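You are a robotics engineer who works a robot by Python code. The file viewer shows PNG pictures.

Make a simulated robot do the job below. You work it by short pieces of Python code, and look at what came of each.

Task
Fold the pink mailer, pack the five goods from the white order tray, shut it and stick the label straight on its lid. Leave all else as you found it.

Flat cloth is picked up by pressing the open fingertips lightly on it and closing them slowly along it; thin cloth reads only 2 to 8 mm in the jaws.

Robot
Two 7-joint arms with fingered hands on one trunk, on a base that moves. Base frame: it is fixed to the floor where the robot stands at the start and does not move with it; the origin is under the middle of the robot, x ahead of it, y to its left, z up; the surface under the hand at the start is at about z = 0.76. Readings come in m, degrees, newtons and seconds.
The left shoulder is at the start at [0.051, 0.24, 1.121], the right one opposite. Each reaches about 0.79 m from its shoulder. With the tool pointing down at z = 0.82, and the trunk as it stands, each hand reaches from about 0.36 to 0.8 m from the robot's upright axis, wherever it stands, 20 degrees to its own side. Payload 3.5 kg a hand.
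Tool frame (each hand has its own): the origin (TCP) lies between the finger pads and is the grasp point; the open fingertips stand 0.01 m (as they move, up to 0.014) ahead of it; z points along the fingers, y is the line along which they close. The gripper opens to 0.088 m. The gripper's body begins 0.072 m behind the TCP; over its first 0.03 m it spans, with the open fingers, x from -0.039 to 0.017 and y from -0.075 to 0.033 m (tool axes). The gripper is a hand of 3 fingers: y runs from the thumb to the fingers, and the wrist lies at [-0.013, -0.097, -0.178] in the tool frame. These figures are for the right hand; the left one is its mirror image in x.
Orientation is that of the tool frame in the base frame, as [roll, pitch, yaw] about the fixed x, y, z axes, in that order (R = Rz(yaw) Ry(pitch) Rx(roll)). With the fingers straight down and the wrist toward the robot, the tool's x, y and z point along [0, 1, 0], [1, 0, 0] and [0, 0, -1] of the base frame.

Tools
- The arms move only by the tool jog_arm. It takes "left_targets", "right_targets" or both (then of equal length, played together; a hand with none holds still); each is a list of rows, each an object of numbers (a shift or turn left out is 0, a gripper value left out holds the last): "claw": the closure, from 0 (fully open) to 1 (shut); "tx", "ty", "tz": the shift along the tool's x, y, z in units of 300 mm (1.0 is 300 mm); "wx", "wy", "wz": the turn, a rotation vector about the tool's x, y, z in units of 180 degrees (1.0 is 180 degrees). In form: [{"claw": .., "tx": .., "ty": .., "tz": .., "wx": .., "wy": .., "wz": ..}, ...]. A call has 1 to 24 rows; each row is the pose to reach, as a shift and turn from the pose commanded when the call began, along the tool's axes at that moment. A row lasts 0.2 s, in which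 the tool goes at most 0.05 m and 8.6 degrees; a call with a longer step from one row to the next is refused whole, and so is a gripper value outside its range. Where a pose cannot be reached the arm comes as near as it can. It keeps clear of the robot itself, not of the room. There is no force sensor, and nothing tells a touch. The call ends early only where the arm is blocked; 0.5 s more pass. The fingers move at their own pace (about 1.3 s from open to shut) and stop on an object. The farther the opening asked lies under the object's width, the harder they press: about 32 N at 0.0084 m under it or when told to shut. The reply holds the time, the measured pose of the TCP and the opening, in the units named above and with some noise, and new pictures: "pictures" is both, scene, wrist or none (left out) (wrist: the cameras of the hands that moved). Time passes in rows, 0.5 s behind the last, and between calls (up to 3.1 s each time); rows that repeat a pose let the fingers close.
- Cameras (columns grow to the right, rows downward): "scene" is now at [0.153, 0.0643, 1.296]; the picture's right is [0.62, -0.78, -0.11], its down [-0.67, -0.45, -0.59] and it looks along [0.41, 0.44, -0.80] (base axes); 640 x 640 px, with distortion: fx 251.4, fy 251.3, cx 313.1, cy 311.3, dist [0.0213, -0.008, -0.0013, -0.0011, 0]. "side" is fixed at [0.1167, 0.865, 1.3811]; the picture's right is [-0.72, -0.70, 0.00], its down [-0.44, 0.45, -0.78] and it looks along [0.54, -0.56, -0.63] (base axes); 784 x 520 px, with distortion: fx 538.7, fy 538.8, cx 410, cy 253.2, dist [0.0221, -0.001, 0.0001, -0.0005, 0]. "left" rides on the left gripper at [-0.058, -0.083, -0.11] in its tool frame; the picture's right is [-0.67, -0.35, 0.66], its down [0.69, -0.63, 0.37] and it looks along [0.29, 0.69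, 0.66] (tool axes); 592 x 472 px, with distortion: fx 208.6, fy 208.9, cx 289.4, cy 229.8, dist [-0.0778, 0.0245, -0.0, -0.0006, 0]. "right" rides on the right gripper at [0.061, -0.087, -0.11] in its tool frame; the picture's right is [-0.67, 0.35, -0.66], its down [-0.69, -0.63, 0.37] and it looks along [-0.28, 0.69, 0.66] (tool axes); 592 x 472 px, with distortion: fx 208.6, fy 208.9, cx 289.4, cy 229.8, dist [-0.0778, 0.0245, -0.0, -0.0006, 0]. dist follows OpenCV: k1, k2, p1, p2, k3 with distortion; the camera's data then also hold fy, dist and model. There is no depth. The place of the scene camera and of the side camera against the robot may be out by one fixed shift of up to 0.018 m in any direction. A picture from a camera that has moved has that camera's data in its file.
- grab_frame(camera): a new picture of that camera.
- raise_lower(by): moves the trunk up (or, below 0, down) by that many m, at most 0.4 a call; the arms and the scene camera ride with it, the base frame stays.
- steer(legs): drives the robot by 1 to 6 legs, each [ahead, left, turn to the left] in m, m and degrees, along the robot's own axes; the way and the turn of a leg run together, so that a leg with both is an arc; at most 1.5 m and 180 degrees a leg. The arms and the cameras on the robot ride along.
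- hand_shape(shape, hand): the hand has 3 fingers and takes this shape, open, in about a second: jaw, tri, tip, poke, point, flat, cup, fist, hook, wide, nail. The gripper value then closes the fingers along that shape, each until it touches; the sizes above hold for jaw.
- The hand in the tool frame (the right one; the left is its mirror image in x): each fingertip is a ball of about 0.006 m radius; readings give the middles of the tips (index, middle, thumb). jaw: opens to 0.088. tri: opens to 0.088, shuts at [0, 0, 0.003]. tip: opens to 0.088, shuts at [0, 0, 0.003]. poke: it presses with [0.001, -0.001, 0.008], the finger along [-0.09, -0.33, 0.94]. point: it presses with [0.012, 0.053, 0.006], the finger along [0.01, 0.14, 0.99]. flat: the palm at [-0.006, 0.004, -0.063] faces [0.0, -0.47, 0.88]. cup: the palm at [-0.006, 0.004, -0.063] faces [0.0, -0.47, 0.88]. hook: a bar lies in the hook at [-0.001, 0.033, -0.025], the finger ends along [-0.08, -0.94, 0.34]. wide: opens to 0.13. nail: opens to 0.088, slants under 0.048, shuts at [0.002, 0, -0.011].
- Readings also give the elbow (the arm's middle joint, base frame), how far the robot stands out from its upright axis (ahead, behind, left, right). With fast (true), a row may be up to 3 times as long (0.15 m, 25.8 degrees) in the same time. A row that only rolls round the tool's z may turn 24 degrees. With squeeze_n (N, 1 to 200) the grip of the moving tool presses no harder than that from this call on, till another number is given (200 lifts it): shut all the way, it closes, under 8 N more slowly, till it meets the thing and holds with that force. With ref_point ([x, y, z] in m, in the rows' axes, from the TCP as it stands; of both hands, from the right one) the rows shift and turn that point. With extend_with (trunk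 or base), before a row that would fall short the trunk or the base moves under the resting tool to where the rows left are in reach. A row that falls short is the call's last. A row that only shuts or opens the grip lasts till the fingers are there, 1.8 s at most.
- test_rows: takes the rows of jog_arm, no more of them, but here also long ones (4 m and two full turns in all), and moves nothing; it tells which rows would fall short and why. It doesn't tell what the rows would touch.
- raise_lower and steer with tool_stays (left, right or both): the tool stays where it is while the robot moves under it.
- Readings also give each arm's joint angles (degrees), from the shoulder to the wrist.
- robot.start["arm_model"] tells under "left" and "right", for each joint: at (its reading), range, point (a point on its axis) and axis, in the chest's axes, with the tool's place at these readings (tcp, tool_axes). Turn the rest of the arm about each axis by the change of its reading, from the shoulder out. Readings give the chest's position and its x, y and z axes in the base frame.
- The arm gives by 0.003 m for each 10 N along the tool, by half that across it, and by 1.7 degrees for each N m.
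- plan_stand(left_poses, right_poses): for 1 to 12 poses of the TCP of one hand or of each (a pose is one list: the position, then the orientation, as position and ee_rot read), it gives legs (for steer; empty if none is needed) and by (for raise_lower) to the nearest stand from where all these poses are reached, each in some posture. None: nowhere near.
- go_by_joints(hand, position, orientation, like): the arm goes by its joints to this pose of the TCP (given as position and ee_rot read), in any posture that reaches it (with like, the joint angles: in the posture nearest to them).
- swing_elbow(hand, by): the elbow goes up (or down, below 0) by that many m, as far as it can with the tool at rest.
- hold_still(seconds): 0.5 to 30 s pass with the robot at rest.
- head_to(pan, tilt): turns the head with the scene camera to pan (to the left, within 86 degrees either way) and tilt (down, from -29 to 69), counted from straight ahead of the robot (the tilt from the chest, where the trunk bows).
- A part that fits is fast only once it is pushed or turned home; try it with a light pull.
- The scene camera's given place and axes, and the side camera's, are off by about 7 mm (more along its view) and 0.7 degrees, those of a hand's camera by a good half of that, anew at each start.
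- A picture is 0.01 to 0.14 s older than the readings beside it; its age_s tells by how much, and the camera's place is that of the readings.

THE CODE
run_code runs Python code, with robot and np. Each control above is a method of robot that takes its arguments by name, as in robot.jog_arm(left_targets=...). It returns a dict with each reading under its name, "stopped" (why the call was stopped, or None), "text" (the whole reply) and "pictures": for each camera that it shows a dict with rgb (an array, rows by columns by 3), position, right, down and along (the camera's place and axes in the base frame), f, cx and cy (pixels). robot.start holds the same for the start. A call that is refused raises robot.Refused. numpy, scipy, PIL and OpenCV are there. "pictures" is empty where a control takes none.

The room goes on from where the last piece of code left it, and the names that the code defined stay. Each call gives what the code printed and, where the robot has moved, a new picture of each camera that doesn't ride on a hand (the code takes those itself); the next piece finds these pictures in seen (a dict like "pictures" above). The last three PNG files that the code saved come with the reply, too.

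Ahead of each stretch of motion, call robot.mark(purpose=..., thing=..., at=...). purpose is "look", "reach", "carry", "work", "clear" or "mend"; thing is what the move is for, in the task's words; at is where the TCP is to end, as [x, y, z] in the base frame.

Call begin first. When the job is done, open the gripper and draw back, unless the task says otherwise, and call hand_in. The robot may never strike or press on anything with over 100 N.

Request:
begin()

```text
The code runs in /workdir/runs/start0.
t: 0.0
left_position: [0.3438, 0.4419, 0.9115]
left_ee_rot: [-179.8, 0.0, 89.9]
left_gripper_width: 0.0875
left_shape: jaw
left_fingertips: [[-0.005, 0.0484, 0.0018], [0.009, 0.0501, 0.0028], [0.0003, -0.05, 0.0007]]
left_joint angles: [-31.5, 69.0, 40.2, 132.3, 88.1, -74.3, 42.8]
left_elbow: [-0.031, 0.523, 1.055]
right_position: [0.4328, 0.0283, 0.967]
right_ee_rot: [-179.9, 0.1, 90.0]
right_gripper_width: 0.0876
right_shape: jaw
right_fingertips: [[0.005, 0.0485, 0.002], [-0.0088, 0.05, 0.0039], [0.0001, -0.0509, 0.0009]]
right_joint angles: [113.6, 35.3, -87.7, 118.2, -146.6, 101.9, -100.5]
right_elbow: [0.3732, -0.2607, 1.2236]
trunk travel left (down, up): [-0.2, 0.255]
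robot x, y, heading: [-0.0009, 0.0002, -0.0]
stands out: [0.497, 0.23, 0.592, 0.324]
chest position: [0.0235, 0.0016, 1.1217]
chest axes: [[0.9849, -0.0003, -0.1731], [0.0, 1.0, -0.0017], [0.1731, 0.0016, 0.9849]]
head pan, tilt: [39.0, 46.0]
at 0 s; pictures: scene, side
```

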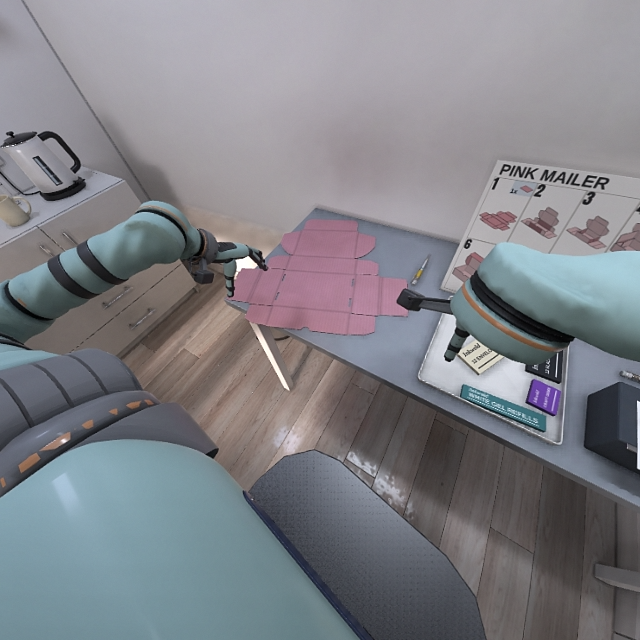

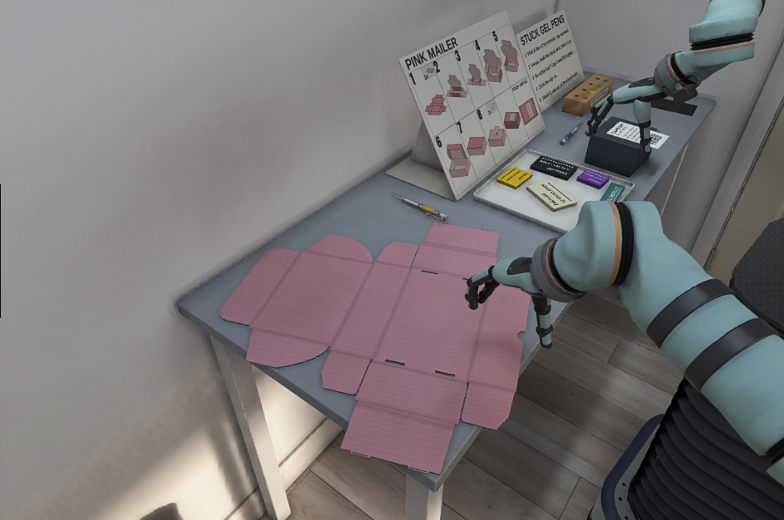

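```python
import numpy as np, cv2, os
from PIL import Image
print(os.getcwd())
s=robot.start
for k,v in s.items():
    if k not in('pictures','text'): print(k, v)
for k,p in s['pictures'].items():
    print(k,{a:(b if a!='rgb' else b.shape) for a,b in p.items()})
def save(name,rgb,box=None,sc=1):
    im=rgb if box is None else rgb[box[1]:box[3],box[0]:box[2]]
    if sc!=1: im=cv2.resize(im,None,fx=sc,fy=sc,interpolation=cv2.INTER_CUBIC)
    Image.fromarray(im).save(name)
save('a.png',s['pictures']['side']['rgb'],(380,0,600,220),5)
save('b.png',s['pictures']['scene']['rgb'],(420,140,640,460),4)
save('c.png',s['pictures']['side']['rgb'],(190,200,570,500),3)
```

```text
/workdir/runs/start0
stopped None
t 0.0
left_position [0.3438, 0.4419, 0.9115]
left_ee_rot [-179.8, 0.0, 89.9]
left_gripper_width 0.0875
left_shape jaw
left_fingertips [[-0.005, 0.0484, 0.0018], [0.009, 0.0501, 0.0028], [0.0003, -0.05, 0.0007]]
left_joint angles [-31.5, 69.0, 40.2, 132.3, 88.1, -74.3, 42.8]
left_elbow [-0.031, 0.523, 1.055]
right_position [0.4328, 0.0283, 0.967]
right_ee_rot [-179.9, 0.1, 90.0]
right_gripper_width 0.0876
right_shape jaw
right_fingertips [[0.005, 0.0485, 0.002], [-0.0088, 0.05, 0.0039], [0.0001, -0.0509, 0.0009]]
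right_joint angles [113.6, 35.3, -87.7, 118.2, -146.6, 101.9, -100.5]
right_elbow [0.3732, -0.2607, 1.2236]
trunk travel left (down, up) [-0.2, 0.255]
robot x, y, heading [-0.0009, 0.0002, -0.0]
stands out [0.497, 0.23, 0.592, 0.324]
chest position [0.0235, 0.0016, 1.1217]
chest axes [[0.9849, -0.0003, -0.1731], [0.0, 1.0, -0.0017], [0.1731, 0.0016, 0.9849]]
head pan, tilt [39.0, 46.0]
arm_model {'left': {'at': [-31.51, 69.02, 40.24, 132.33, 88.09, -74.31, 42.83], 'range': [[-66.0, 170.0], [-23.0, 147.0], [-147.0, 147.0], [2.0, 144.0], [-164.0, 164.0], [-164.0, 164.0], [-172.0, 172.0]], 'point': [[0.0372, 0.1712, 0.0011], [0.0267, 0.2377, 0.004], [-0.0024, 0.3196, -0.0204], [-0.044, 0.5216, -0.0729], [0.0487, 0.5174, -0.0487], [0.2226, 0.452, 0.0087], [0.2628, 0.4521, -0.0288]], 'axis': [[0.001, -0.9549, -0.2971], [0.8536, 0.1555, -0.4971], [0.3227, -0.9071, 0.2703], [0.2394, -0.1981, -0.9505], [-0.8943, 0.3362, -0.2953], [-0.7676, -0.6344, -0.0916], [-0.7319, -0.0012, 0.6814]], 'slides': [False, False, False, False, False, False, False], 'tcp': [0.349, 0.4396, -0.1495], 'tool_axes': [[0.0006, 1.0, 0.0023], [0.9847, -0.001, 0.1745], [0.1745, 0.0022, -0.9847]]}, 'right': {'at': [113.56, 35.25, -87.67, 118.19, -146.62, 101.88, -100.54], 'range': [[-66.0, 170.0], [-23.0, 147.0], [-147.0, 147.0], [2.0, 144.0], [-164.0, 164.0], [-164.0, 164.0], [-172.0, 172.0]], 'point': [[0.0373, -0.1749, 0.0006], [0.0555, -0.2341, 0.0271], [0.1341, -0.2507, 0.0684], [0.3253, -0.262, 0.161], [0.3351, -0.1687, 0.1412], [0.3011, 0.012, 0.0779], [0.3413, 0.0121, 0.0404]], 'axis': [[-0.0004, -0.9558, 0.294], [0.4019, -0.2693, -0.8752], [0.8704, -0.1844, 0.4565], [-0.4131, 0.2307, 0.881], [-0.1751, 0.9292, -0.3255], [-0.2147, 0.1604, -0.9634], [0.7315, 0.0021, -0.6818]], 'slides': [False, False,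 False, False, False, False, False], 'tcp': [0.4274, 0.0251, -0.0804], 'tool_axes': [[-0.0008, 1.0, 0.0023], [0.9848, 0.0004, 0.1739], [0.1739, 0.0024, -0.9848]]}}
scene {'position': array([0.153 , 0.0643, 1.296 ]), 'right': array([ 0.6204, -0.7768, -0.1078]), 'down': array([-0.6705, -0.4541, -0.5867]), 'along': array([ 0.4069,  0.4363, -0.8026]), 'f': 251.4, 'cx': 313.1, 'cy': 311.3, 'fy': 251.3, 'dist': array([ 0.0213, -0.008 , -0.0013, -0.0011,  0.    ]), 'model': 'radial', 'age_s': 0.015, 'rgb': (640, 640, 3)}
right {'position': array([0.3476, 0.0886, 1.0754]), 'right': array([ 0.3503, -0.6691,  0.6555]), 'down': array([-0.6298, -0.6862, -0.364 ]), 'along': array([ 0.6933, -0.2853, -0.6617]), 'f': 208.6, 'cx': 289.4, 'cy': 229.8, 'fy': 208.9, 'dist': array([-0.0778,  0.0245, -0.    , -0.0006,  0.    ]), 'model': 'radial', 'age_s': 0.046, 'rgb': (472, 592, 3)}
left {'position': array([0.2617, 0.3822, 1.0212]), 'right': array([-0.3481, -0.6713, -0.6545]), 'down': array([-0.6303,  0.6843, -0.3668]), 'along': array([ 0.694 ,  0.2848, -0.6612]), 'f': 208.6, 'cx': 289.4, 'cy': 229.8, 'fy': 208.9, 'dist': array([-0.0778,  0.0245, -0.    , -0.0006,  0.    ]), 'model': 'radial', 'age_s': 0.028, 'rgb': (472, 592, 3)}
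side {'position': array([0.1167, 0.865 , 1.3811]), 'right': array([-0.7171, -0.6969,  0.    ]), 'down': array([-0.4399,  0.4527, -0.7756]), 'along': array([ 0.5405, -0.5562, -0.6312]), 'f': 538.7, 'cx': 410.0, 'cy': 253.2, 'fy': 538.8, 'dist': array([ 0.0221, -0.001 ,  0.0001, -0.0005,  0.    ]), 'model': 'radial', 'age_s': 0.054, 'rgb': (520, 784, 3)}
at 0 s; pictures: a.png, b.png, c.png
```

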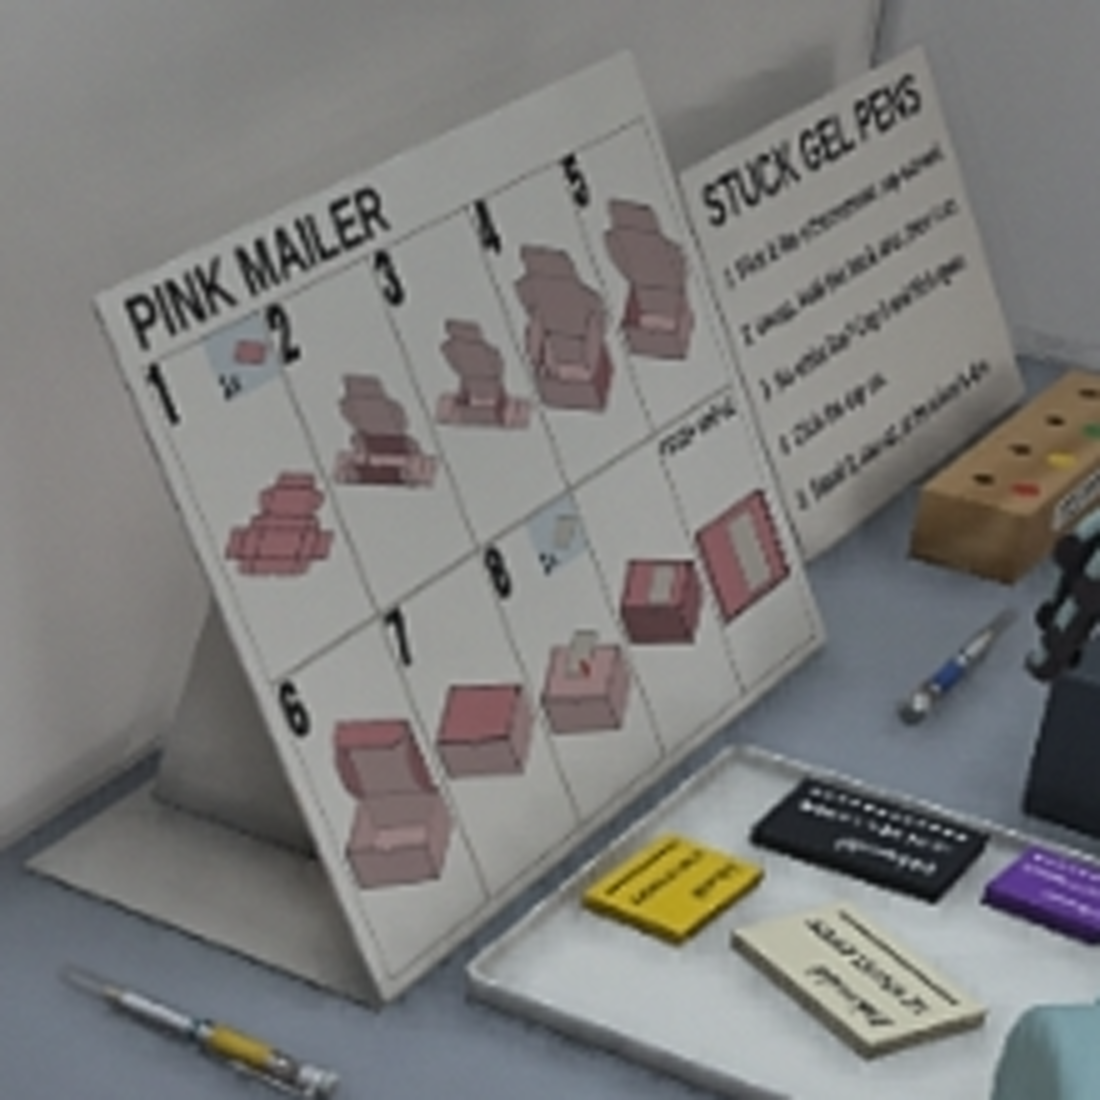

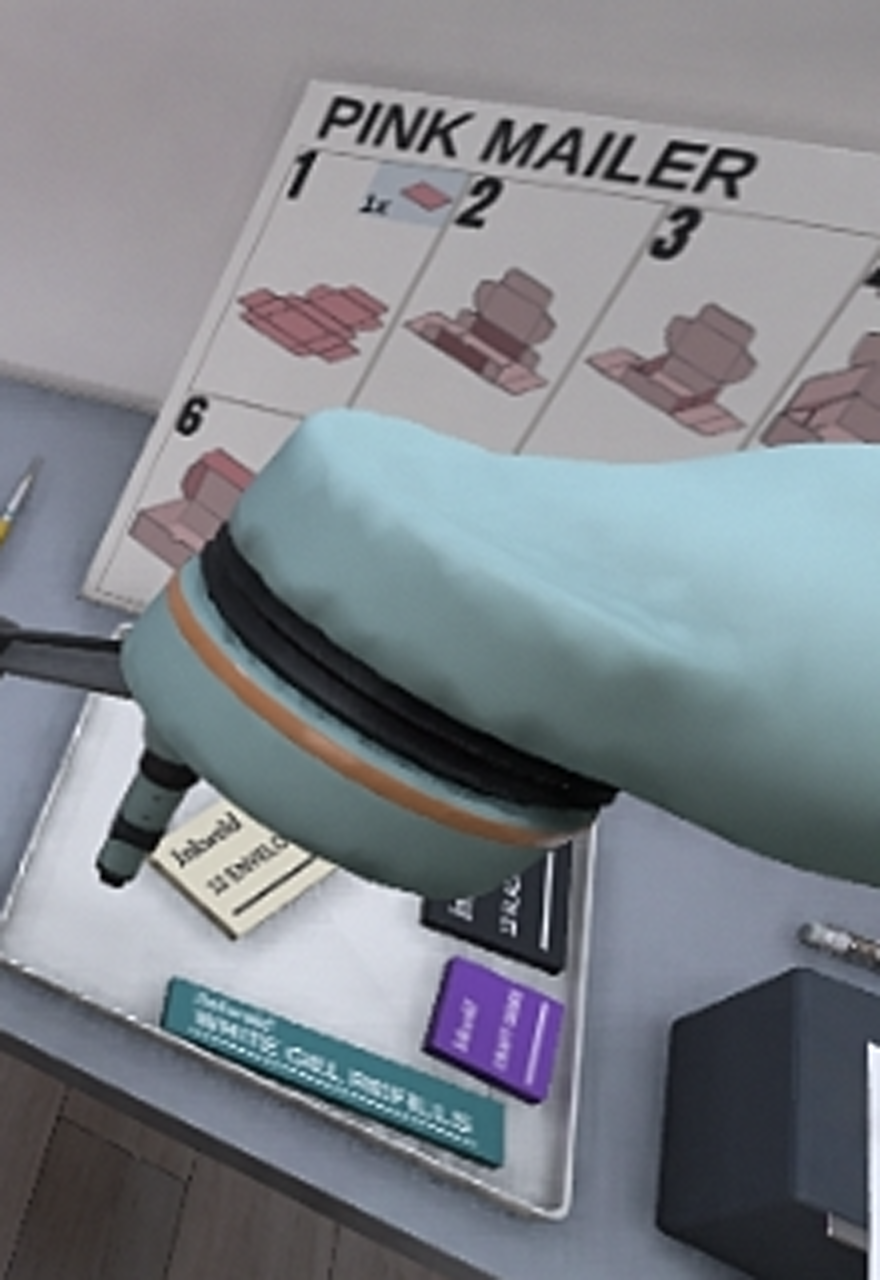

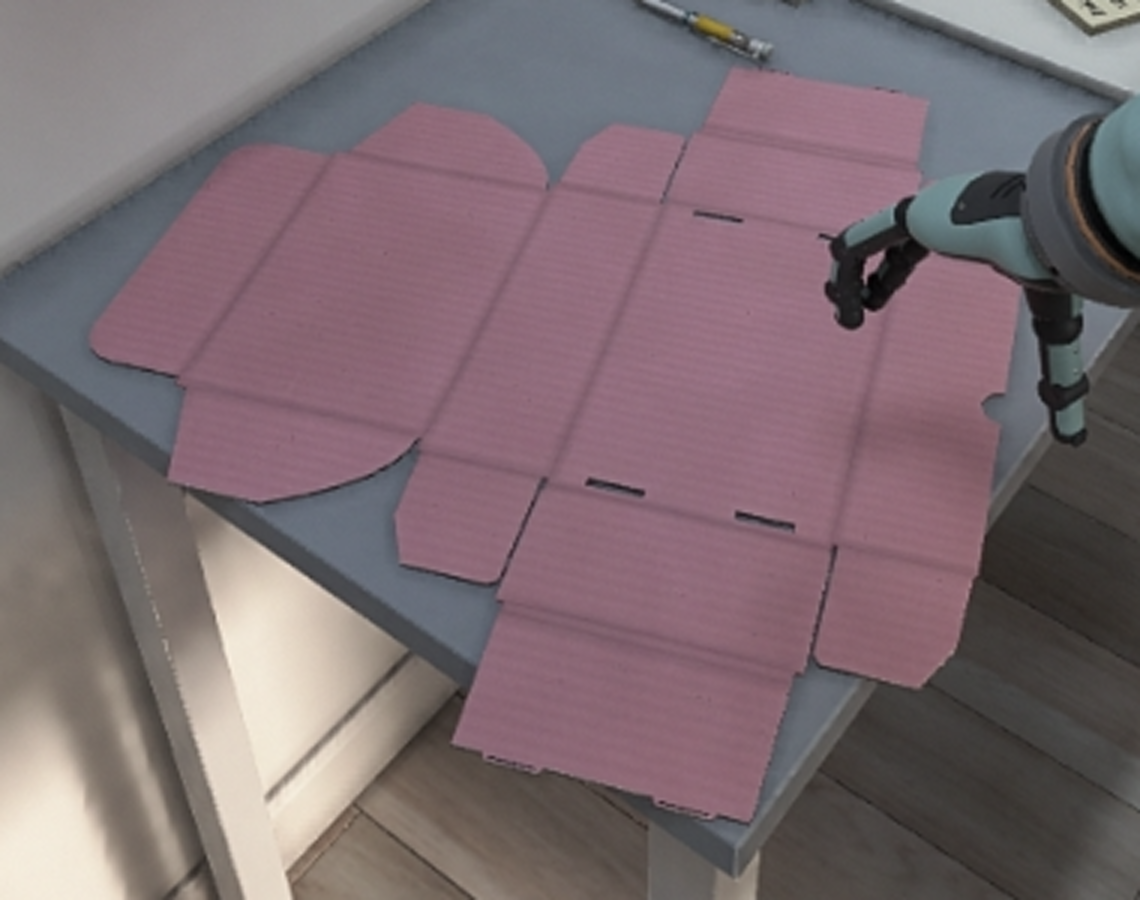

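```python
def grab(c):
    r=robot.grab_frame(camera=c)
    return r['pictures'][c]
L=grab('left');Rr=grab('right')
save('a.png',L['rgb'],None,2)
save('b.png',Rr['rgb'],None,2)
# averaged side
def avg(c,n=8):
    ps=[grab(c) for i in range(n)]
    p=dict(ps[-1]); p['rgb']=np.mean([q['rgb'].astype(float) for q in ps],0).round().astype(np.uint8); return p
S0=avg('side'); C0=avg('scene')
src=np.float32([[95/5+380,295/5],[628/5+380,48/5],[828/5+380,645/5],[385/5+380,1003/5]])
dst=np.float32([[0,0],[1500,0],[1500,1000],[0,1000]])
H=cv2.getPerspectiveTransform(src,dst)
save('c.png',cv2.warpPerspective(S0['rgb'],H,(1500,1000),flags=cv2.INTER_CUBIC))
print(robot.grab_frame(camera='side')['t'] if 't' in robot.grab_frame(camera='side') else robot.grab_frame(camera='side').keys())
```

```text
dict_keys(['stopped', 'text', 'taken', 'pictures'])
at 0 s; pictures: a.png, b.png, c.png
```

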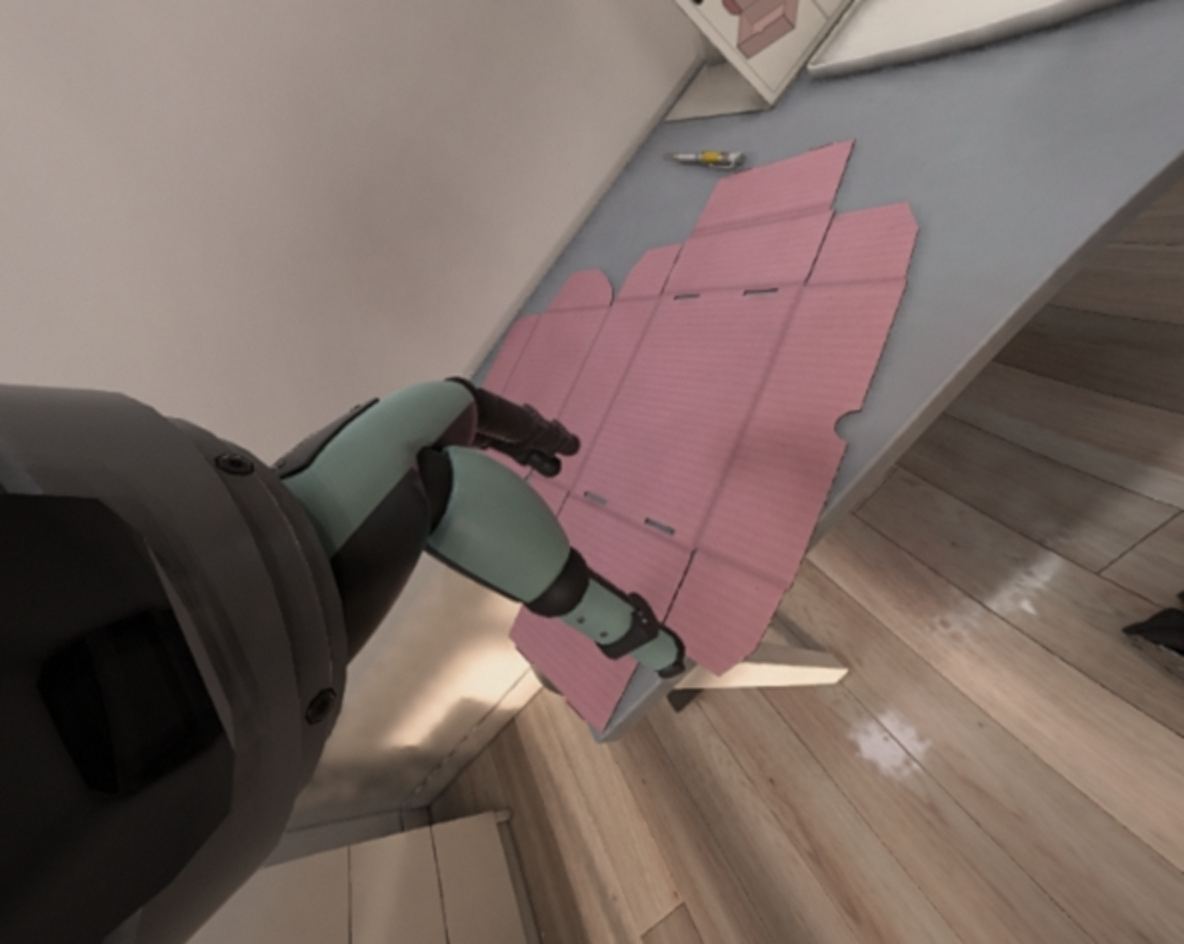

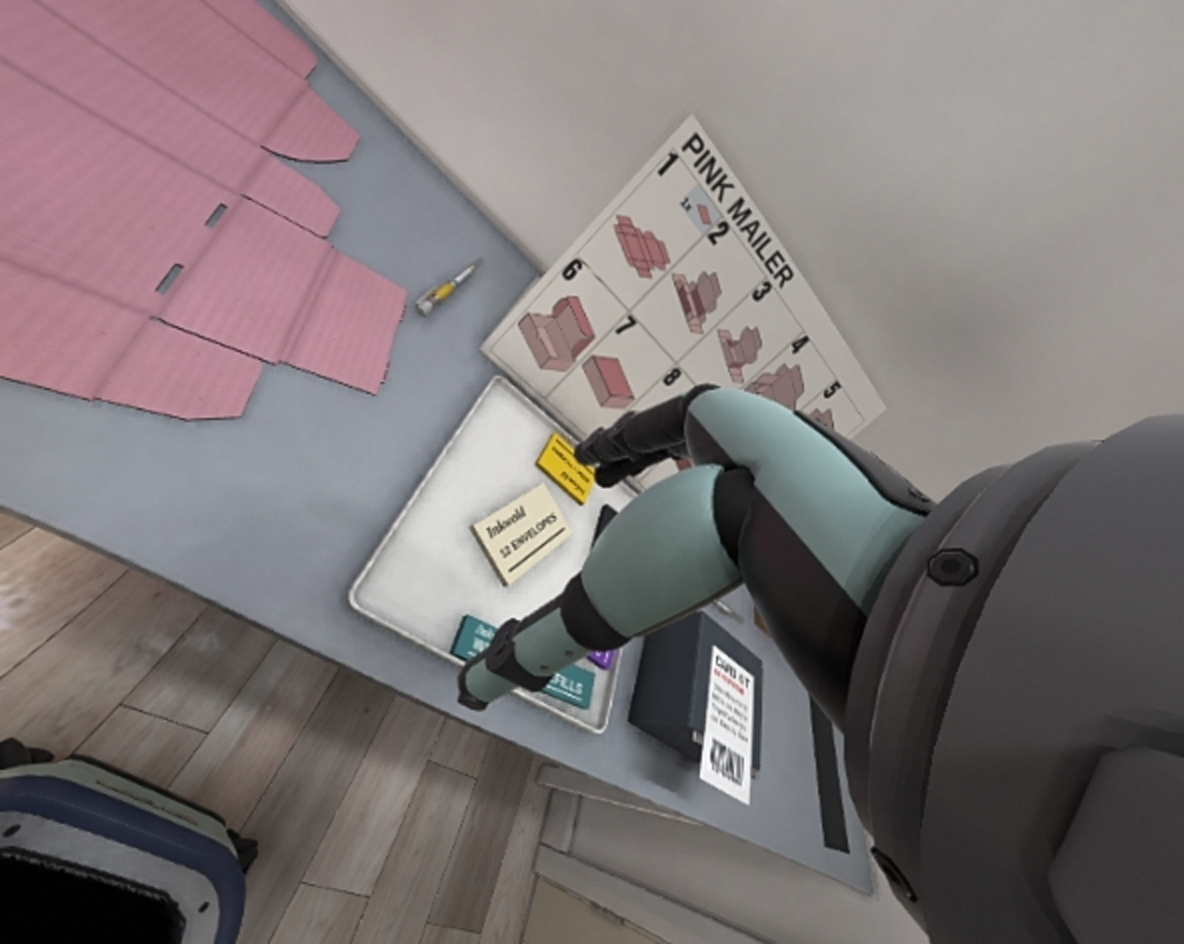

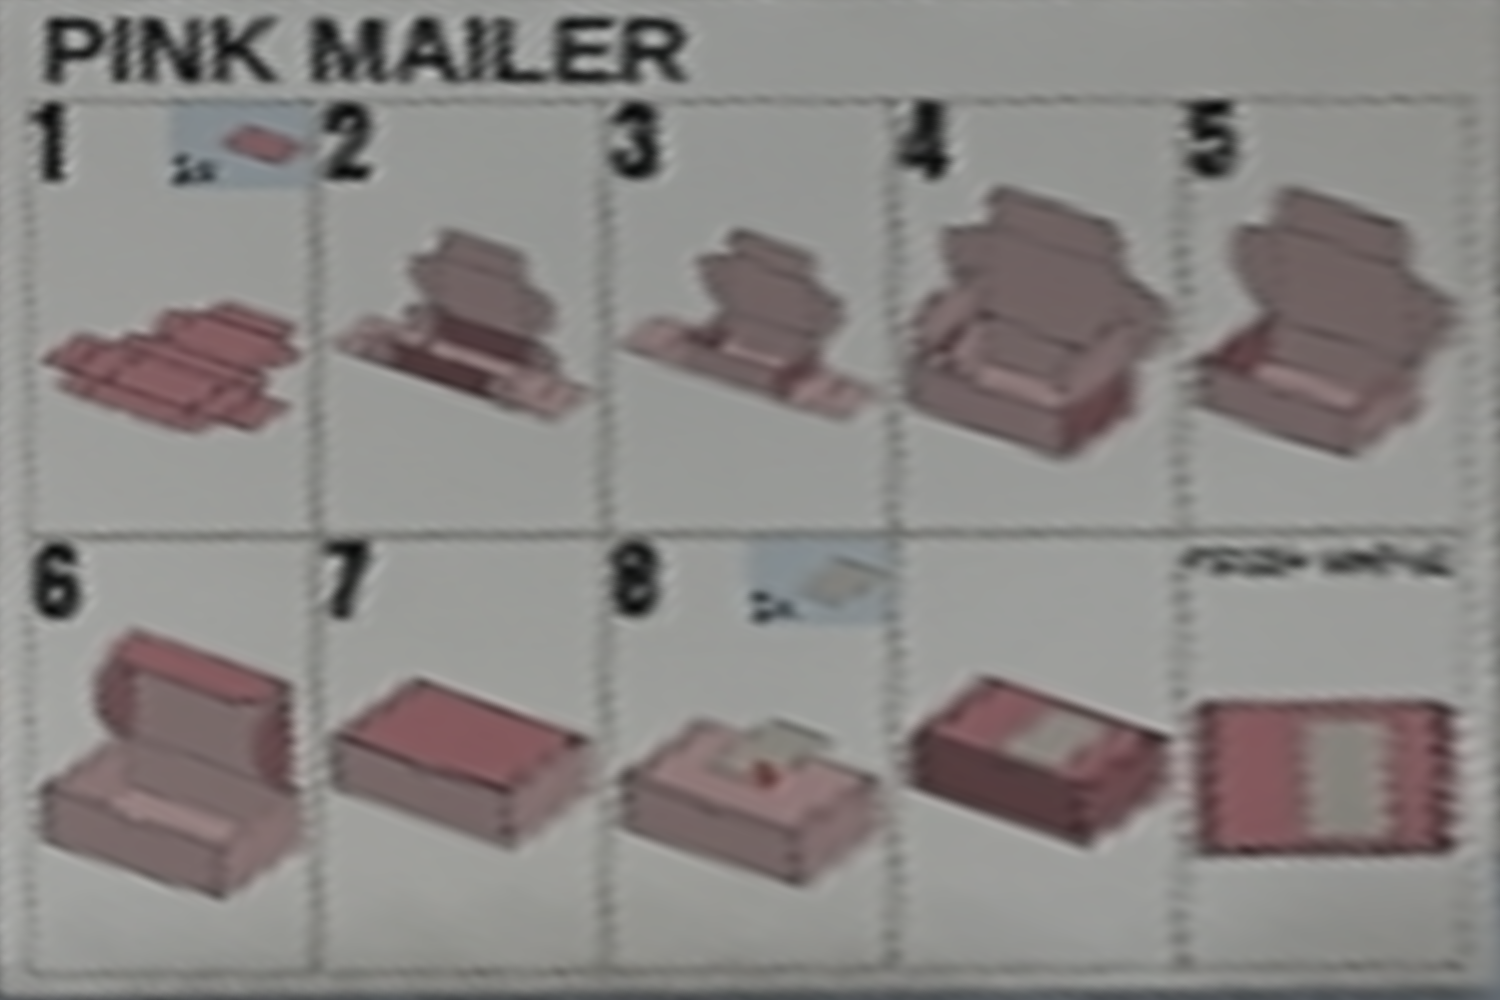

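```python
from scipy.spatial.transform import Rotation as Rot
def camK(p): return np.array([[p['f'],0,p['cx']],[0,p.get('fy',p['f']),p['cy']],[0,0,1.]])
def camR(p):
    M=np.array([p['right'],p['down'],p['along']],float)
    u,_,vt=np.linalg.svd(M); return u@vt
def proj(p,X):
    X=np.asarray(X,float); sh=X.shape[:-1]
    Y=(X.reshape(-1,3)-p['position'])@camR(p).T
    z=Y[:,2]; x=Y[:,0]/z; y=Y[:,1]/z
    k1,k2,p1,p2,k3=p['dist']; r2=x*x+y*y
    f=1+k1*r2+k2*r2**2+k3*r2**3
    xd=x*f+2*p1*x*y+p2*(r2+2*x*x); yd=y*f+p1*(r2+2*y*y)+2*p2*x*y
    K=camK(p); uv=np.stack([K[0,0]*xd+K[0,2],K[1,1]*yd+K[1,2]],1)
    uv[(z<=0.005)|(r2>5)]=-1e4
    return uv.reshape(sh+(2,))
def ray(p,uv):
    n=cv2.undistortPointsIter(np.array(uv,float).reshape(-1,1,2),camK(p),np.array(p['dist'],float),None,None,(3,100,1e-9)).reshape(-1,2)
    d=np.c_[n,np.ones(len(n))]@camR(p); d/=np.linalg.norm(d,axis=1)[:,None]
    return d if np.ndim(uv)>1 else d[0]
def onz(p,uv,z):
    d=ray(p,uv); t=(z-p['position'][2])/d[...,2]
    return p['position']+d*np.asarray(t)[...,None]
def tri(obs):
    A=np.zeros((3,3));b=np.zeros(3)
    for p,uv in obs:
        d=ray(p,uv);M=np.eye(3)-np.outer(d,d);A+=M;b+=M@p['position']
    X=np.linalg.solve(A,b)
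    return X,[np.round(proj(p,X)-uv,1).tolist() for p,uv in obs]
def top(p,z,xr,yr,res=0.0005,grid=0.05):
    # image: up = +x, left = +y
    xs=np.arange(xr[1],xr[0],-res); ys=np.arange(yr[1],yr[0],-res)
    X=np.stack(np.broadcast_arrays(xs[:,None],ys[None,:],z),-1)
    uv=proj(p,X).astype(np.float32)
    im=cv2.remap(p['rgb'],uv[...,0],uv[...,1],cv2.INTER_CUBIC).copy()
    if grid:
        for x in np.arange(np.ceil(xr[0]/grid)*grid,xr[1],grid):
            r=int(round((xr[1]-x)/res)); cv2.line(im,(0,r),(12,r),(255,255,0),1); cv2.putText(im,'%.2f'%x,(14,r+4),0,0.45,(255,255,0),1)
            for y in np.arange(np.ceil(yr[0]/grid)*grid,yr[1],grid):
                c=int(round((yr[1]-y)/res)); cv2.drawMarker(im,(c,r),(255,255,0),0,6,1)
        for y in np.arange(np.ceil(yr[0]/grid)*grid,yr[1],grid):
            c=int(round((yr[1]-y)/res)); cv2.putText(im,'%.2f'%y,(c-18,14),0,0.45,(255,255,0),1)
    return im
L0=avg('left');R0=avg('right')
save('a.png',top(S0,0.76,(0.25,0.85),(-0.6,0.75),0.0008))
save('b.png',top(C0,0.76,(0.25,0.85),(-0.6,0.75),0.0008))
save('c.png',top(R0,0.76,(0.25,0.85),(-0.6,0.75),0.0008))
```

```text
at 0 s; pictures: a.png, b.png, c.png
```

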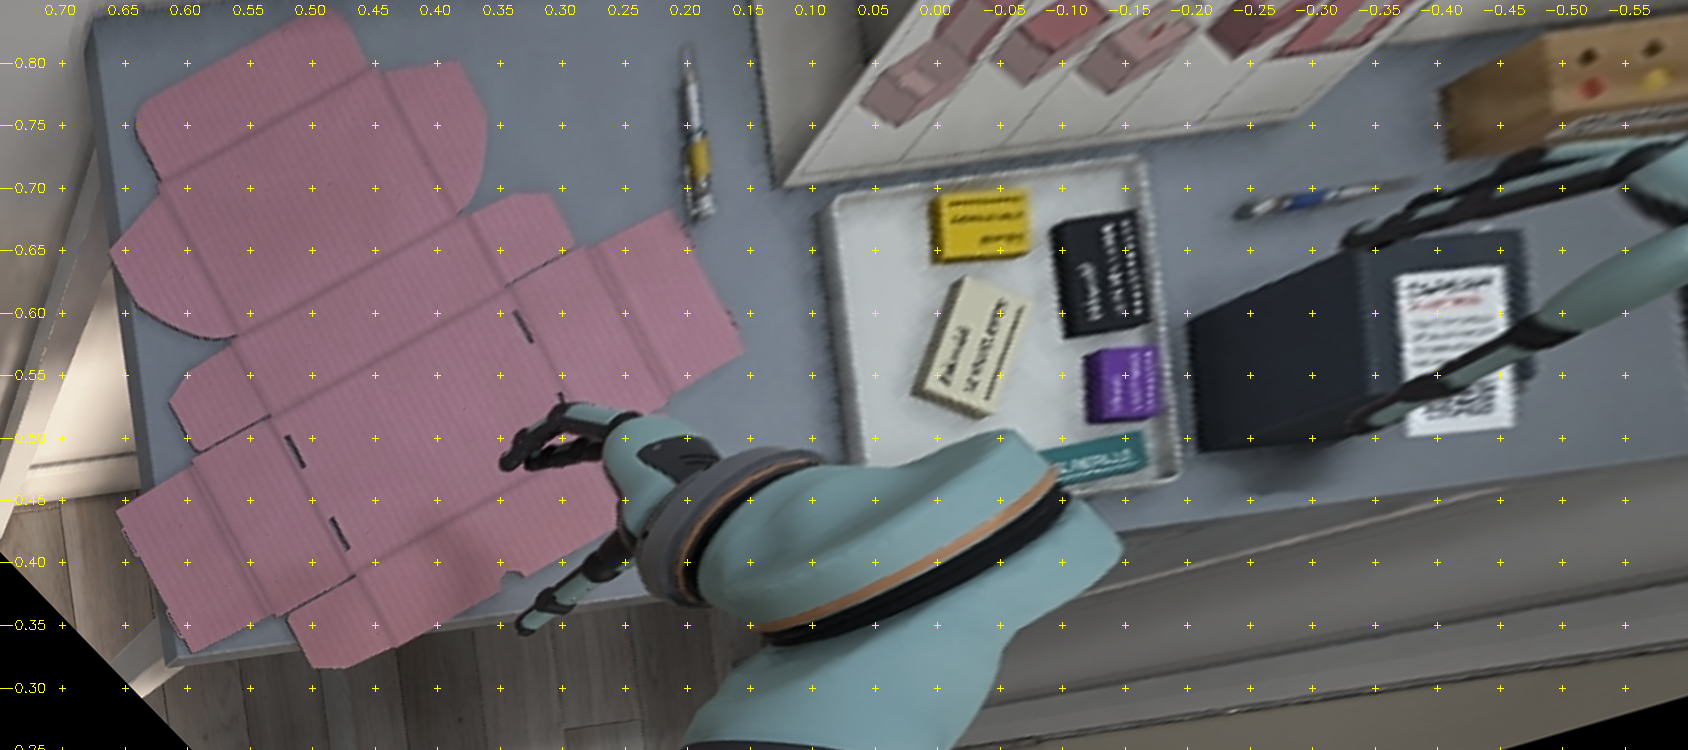

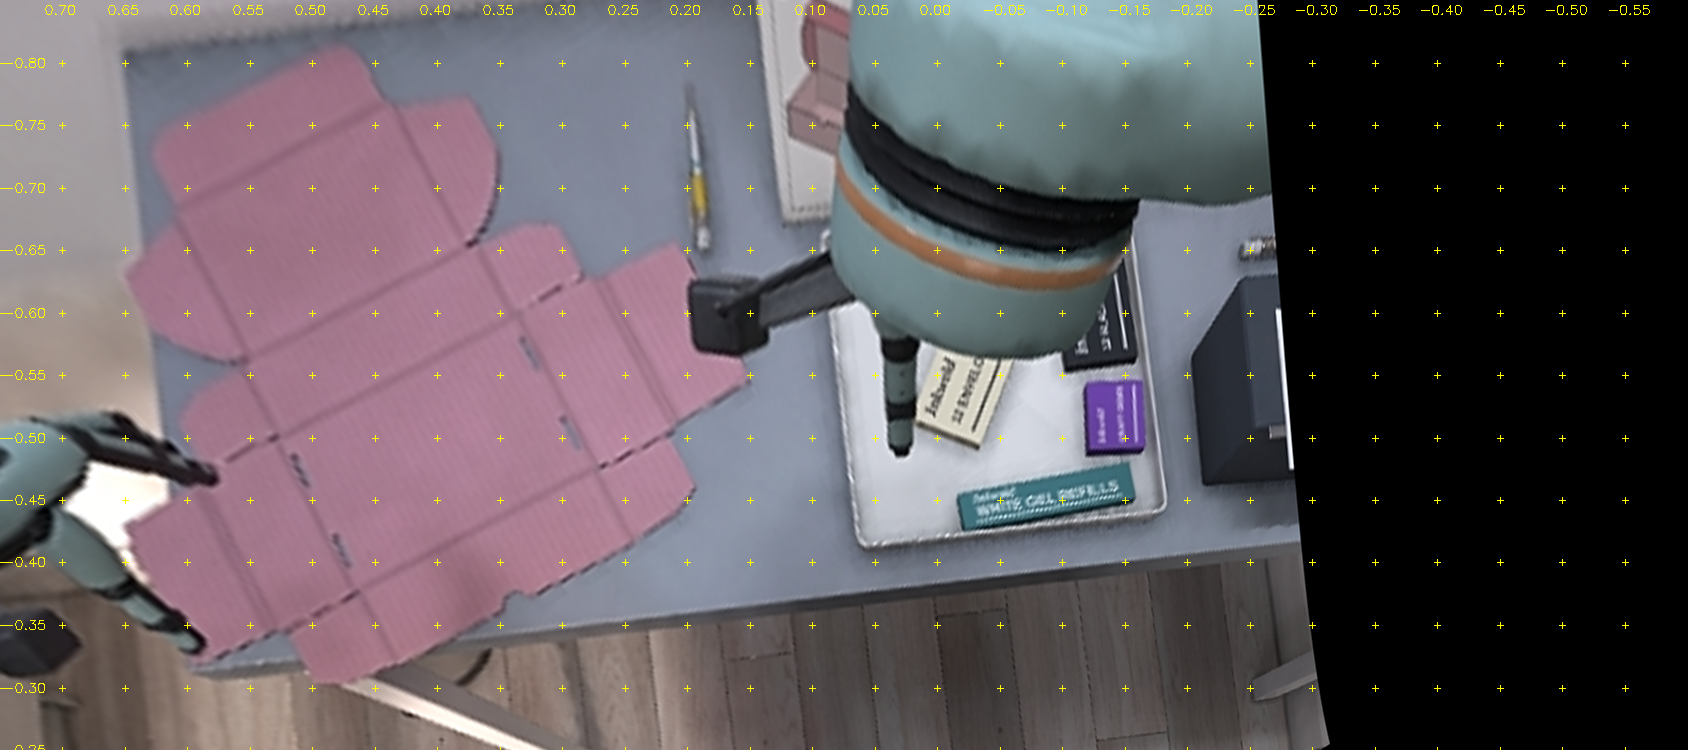

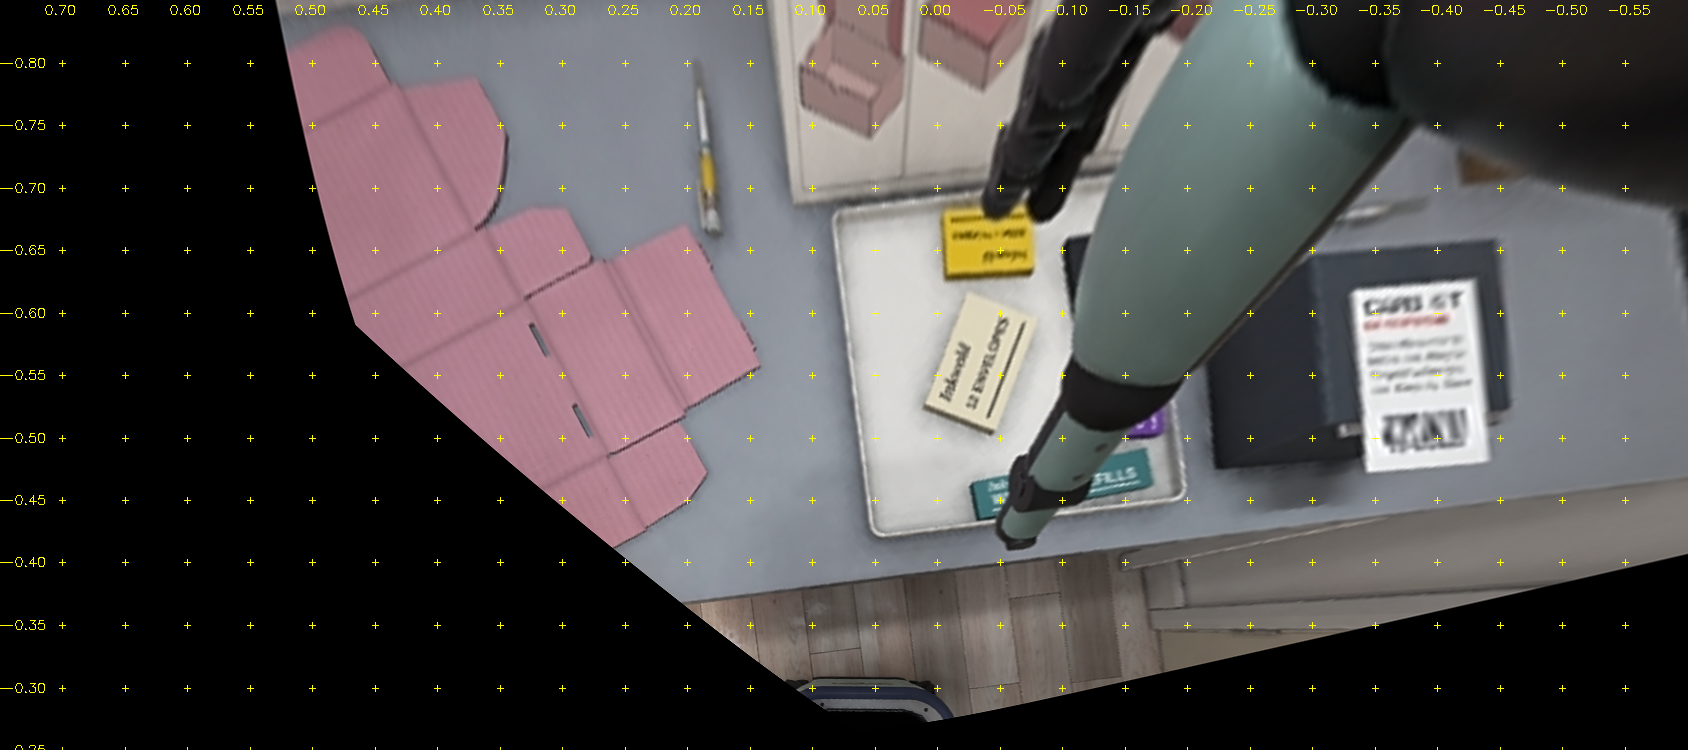

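```python
XR=(0.28,0.88);YR=(0.10,0.70)
save('a.png',top(S0,0.76,XR,YR,0.0005,None))
save('b.png',top(C0,0.76,XR,YR,0.0005,None))
save('c.png',top(L0,0.76,XR,YR,0.0005,None))
```

```text
at 0 s; pictures: a.png, b.png, c.png
```

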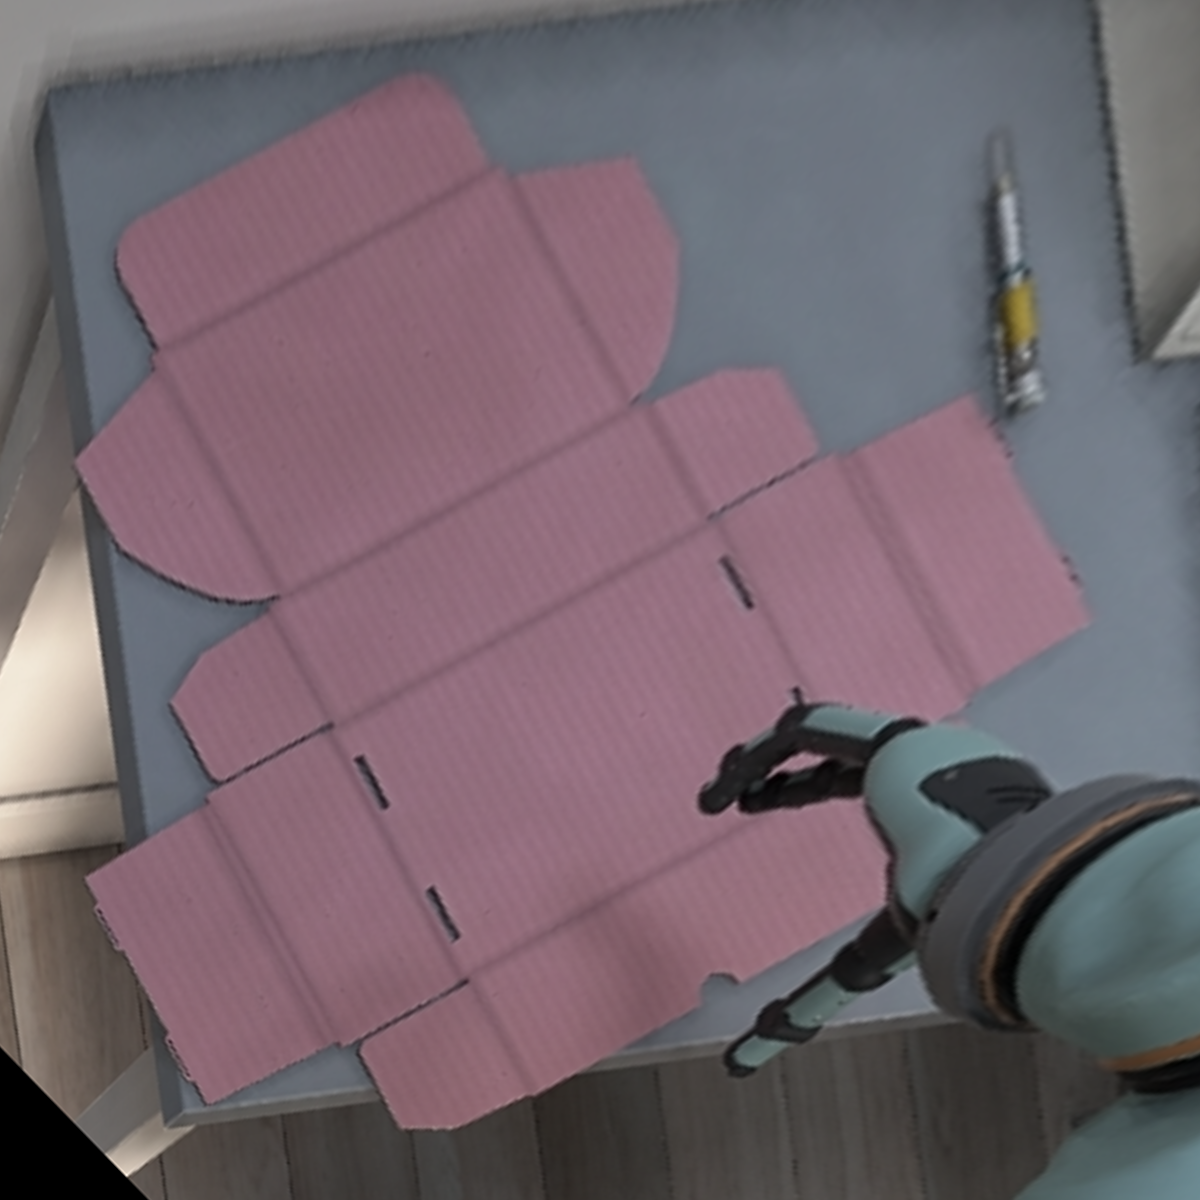

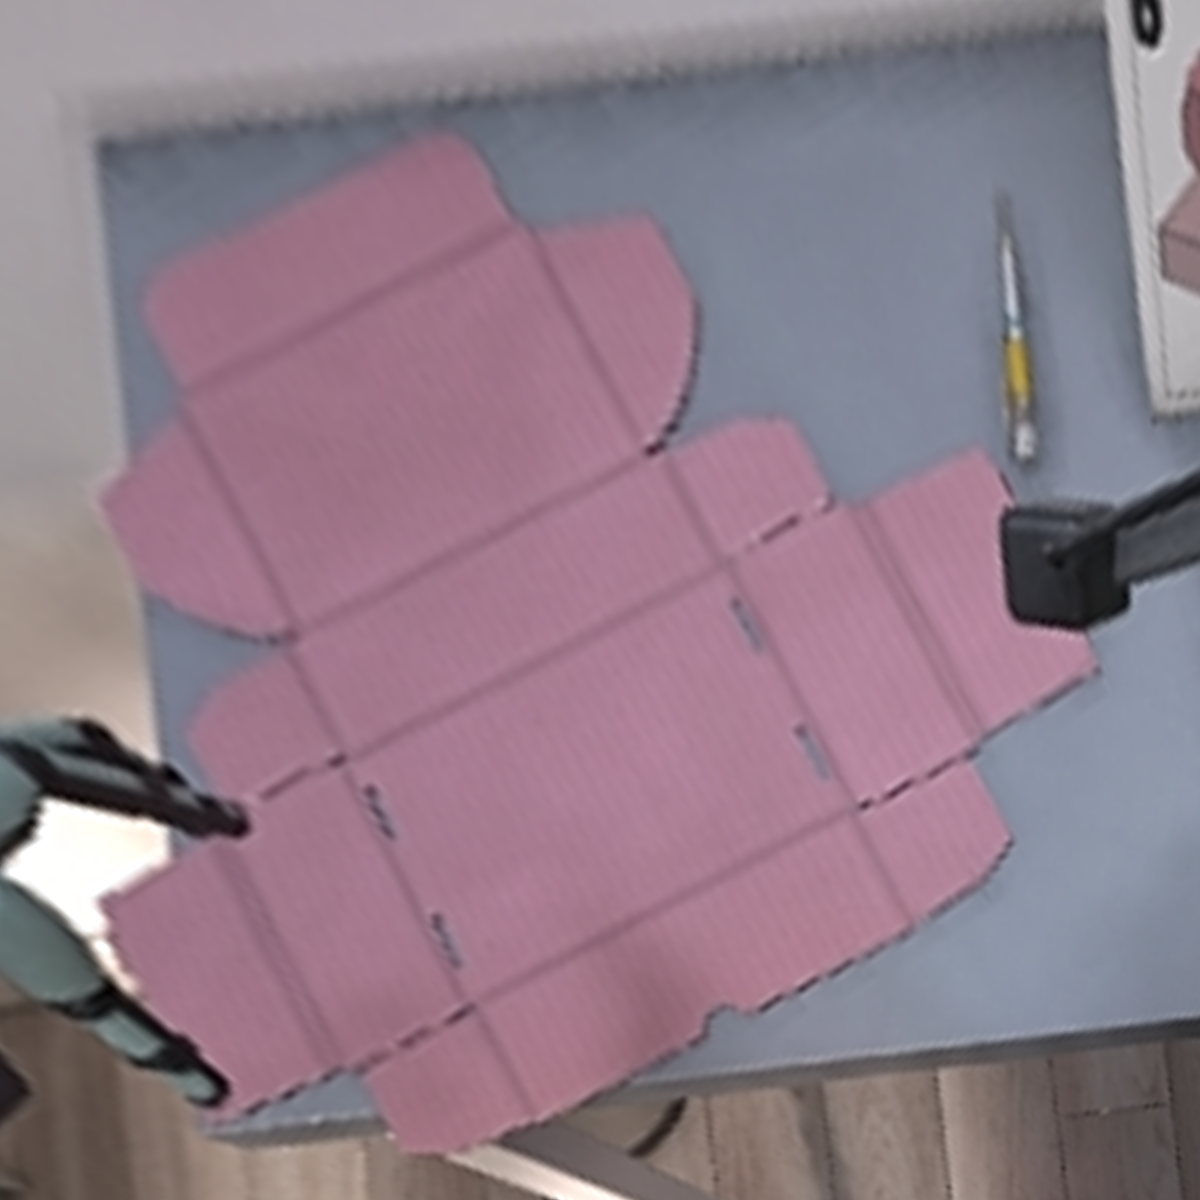

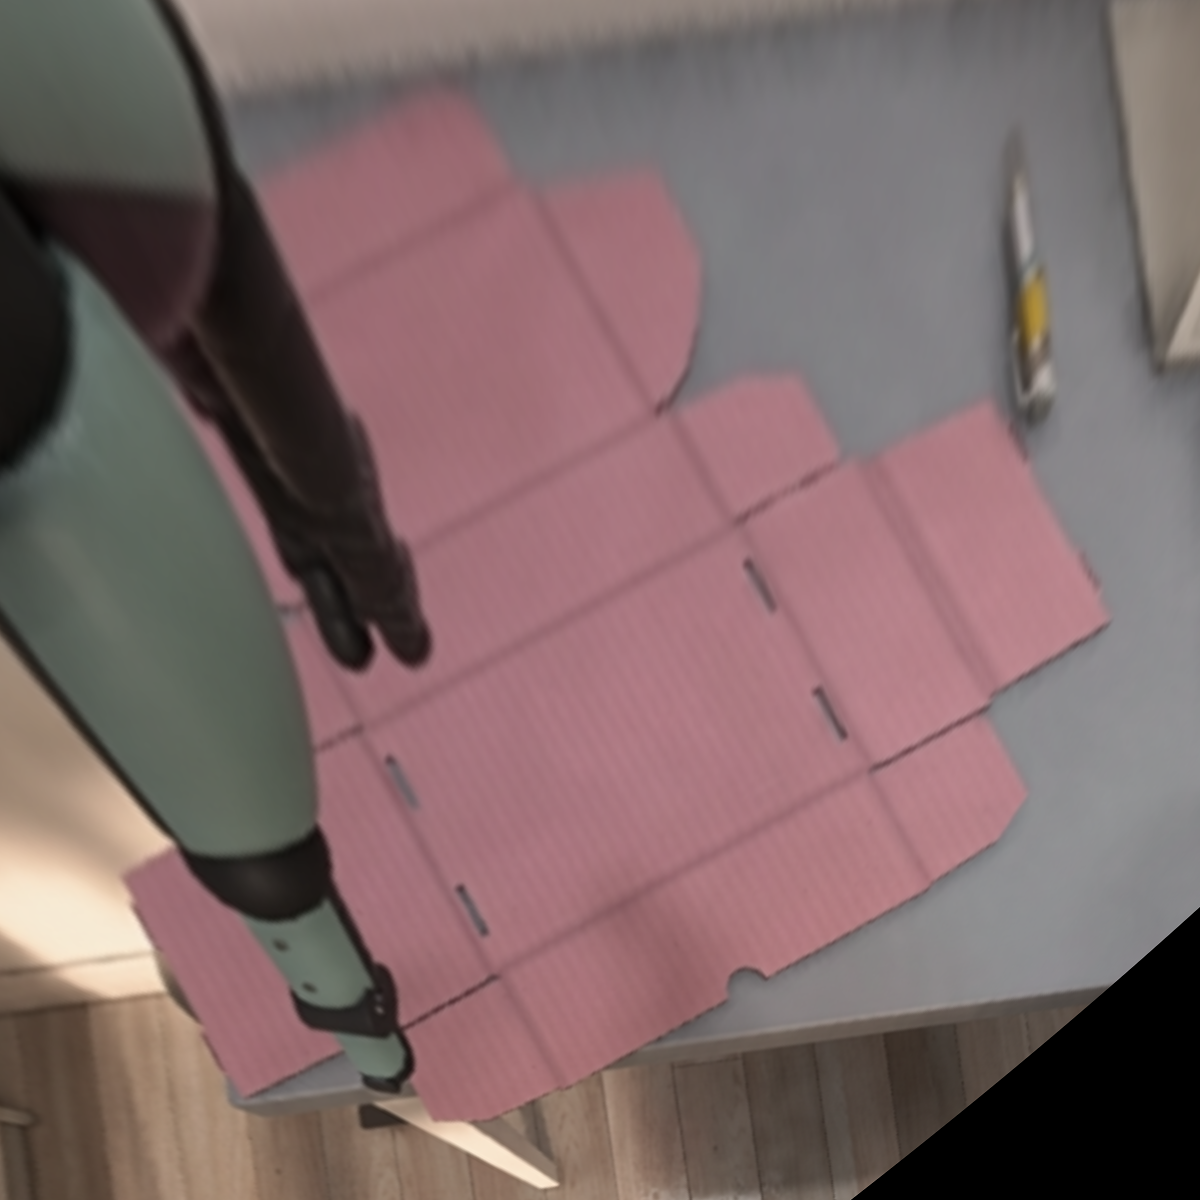

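```python
save('a.png',top(R0,0.76,XR,YR,0.0005,None))
save('b.png',R0['rgb'],(290,280,450,440),7)
save('c.png',S0['rgb'],(540,60,730,210),7)
```

```text
at 0 s; pictures: a.png, b.png, c.png
```

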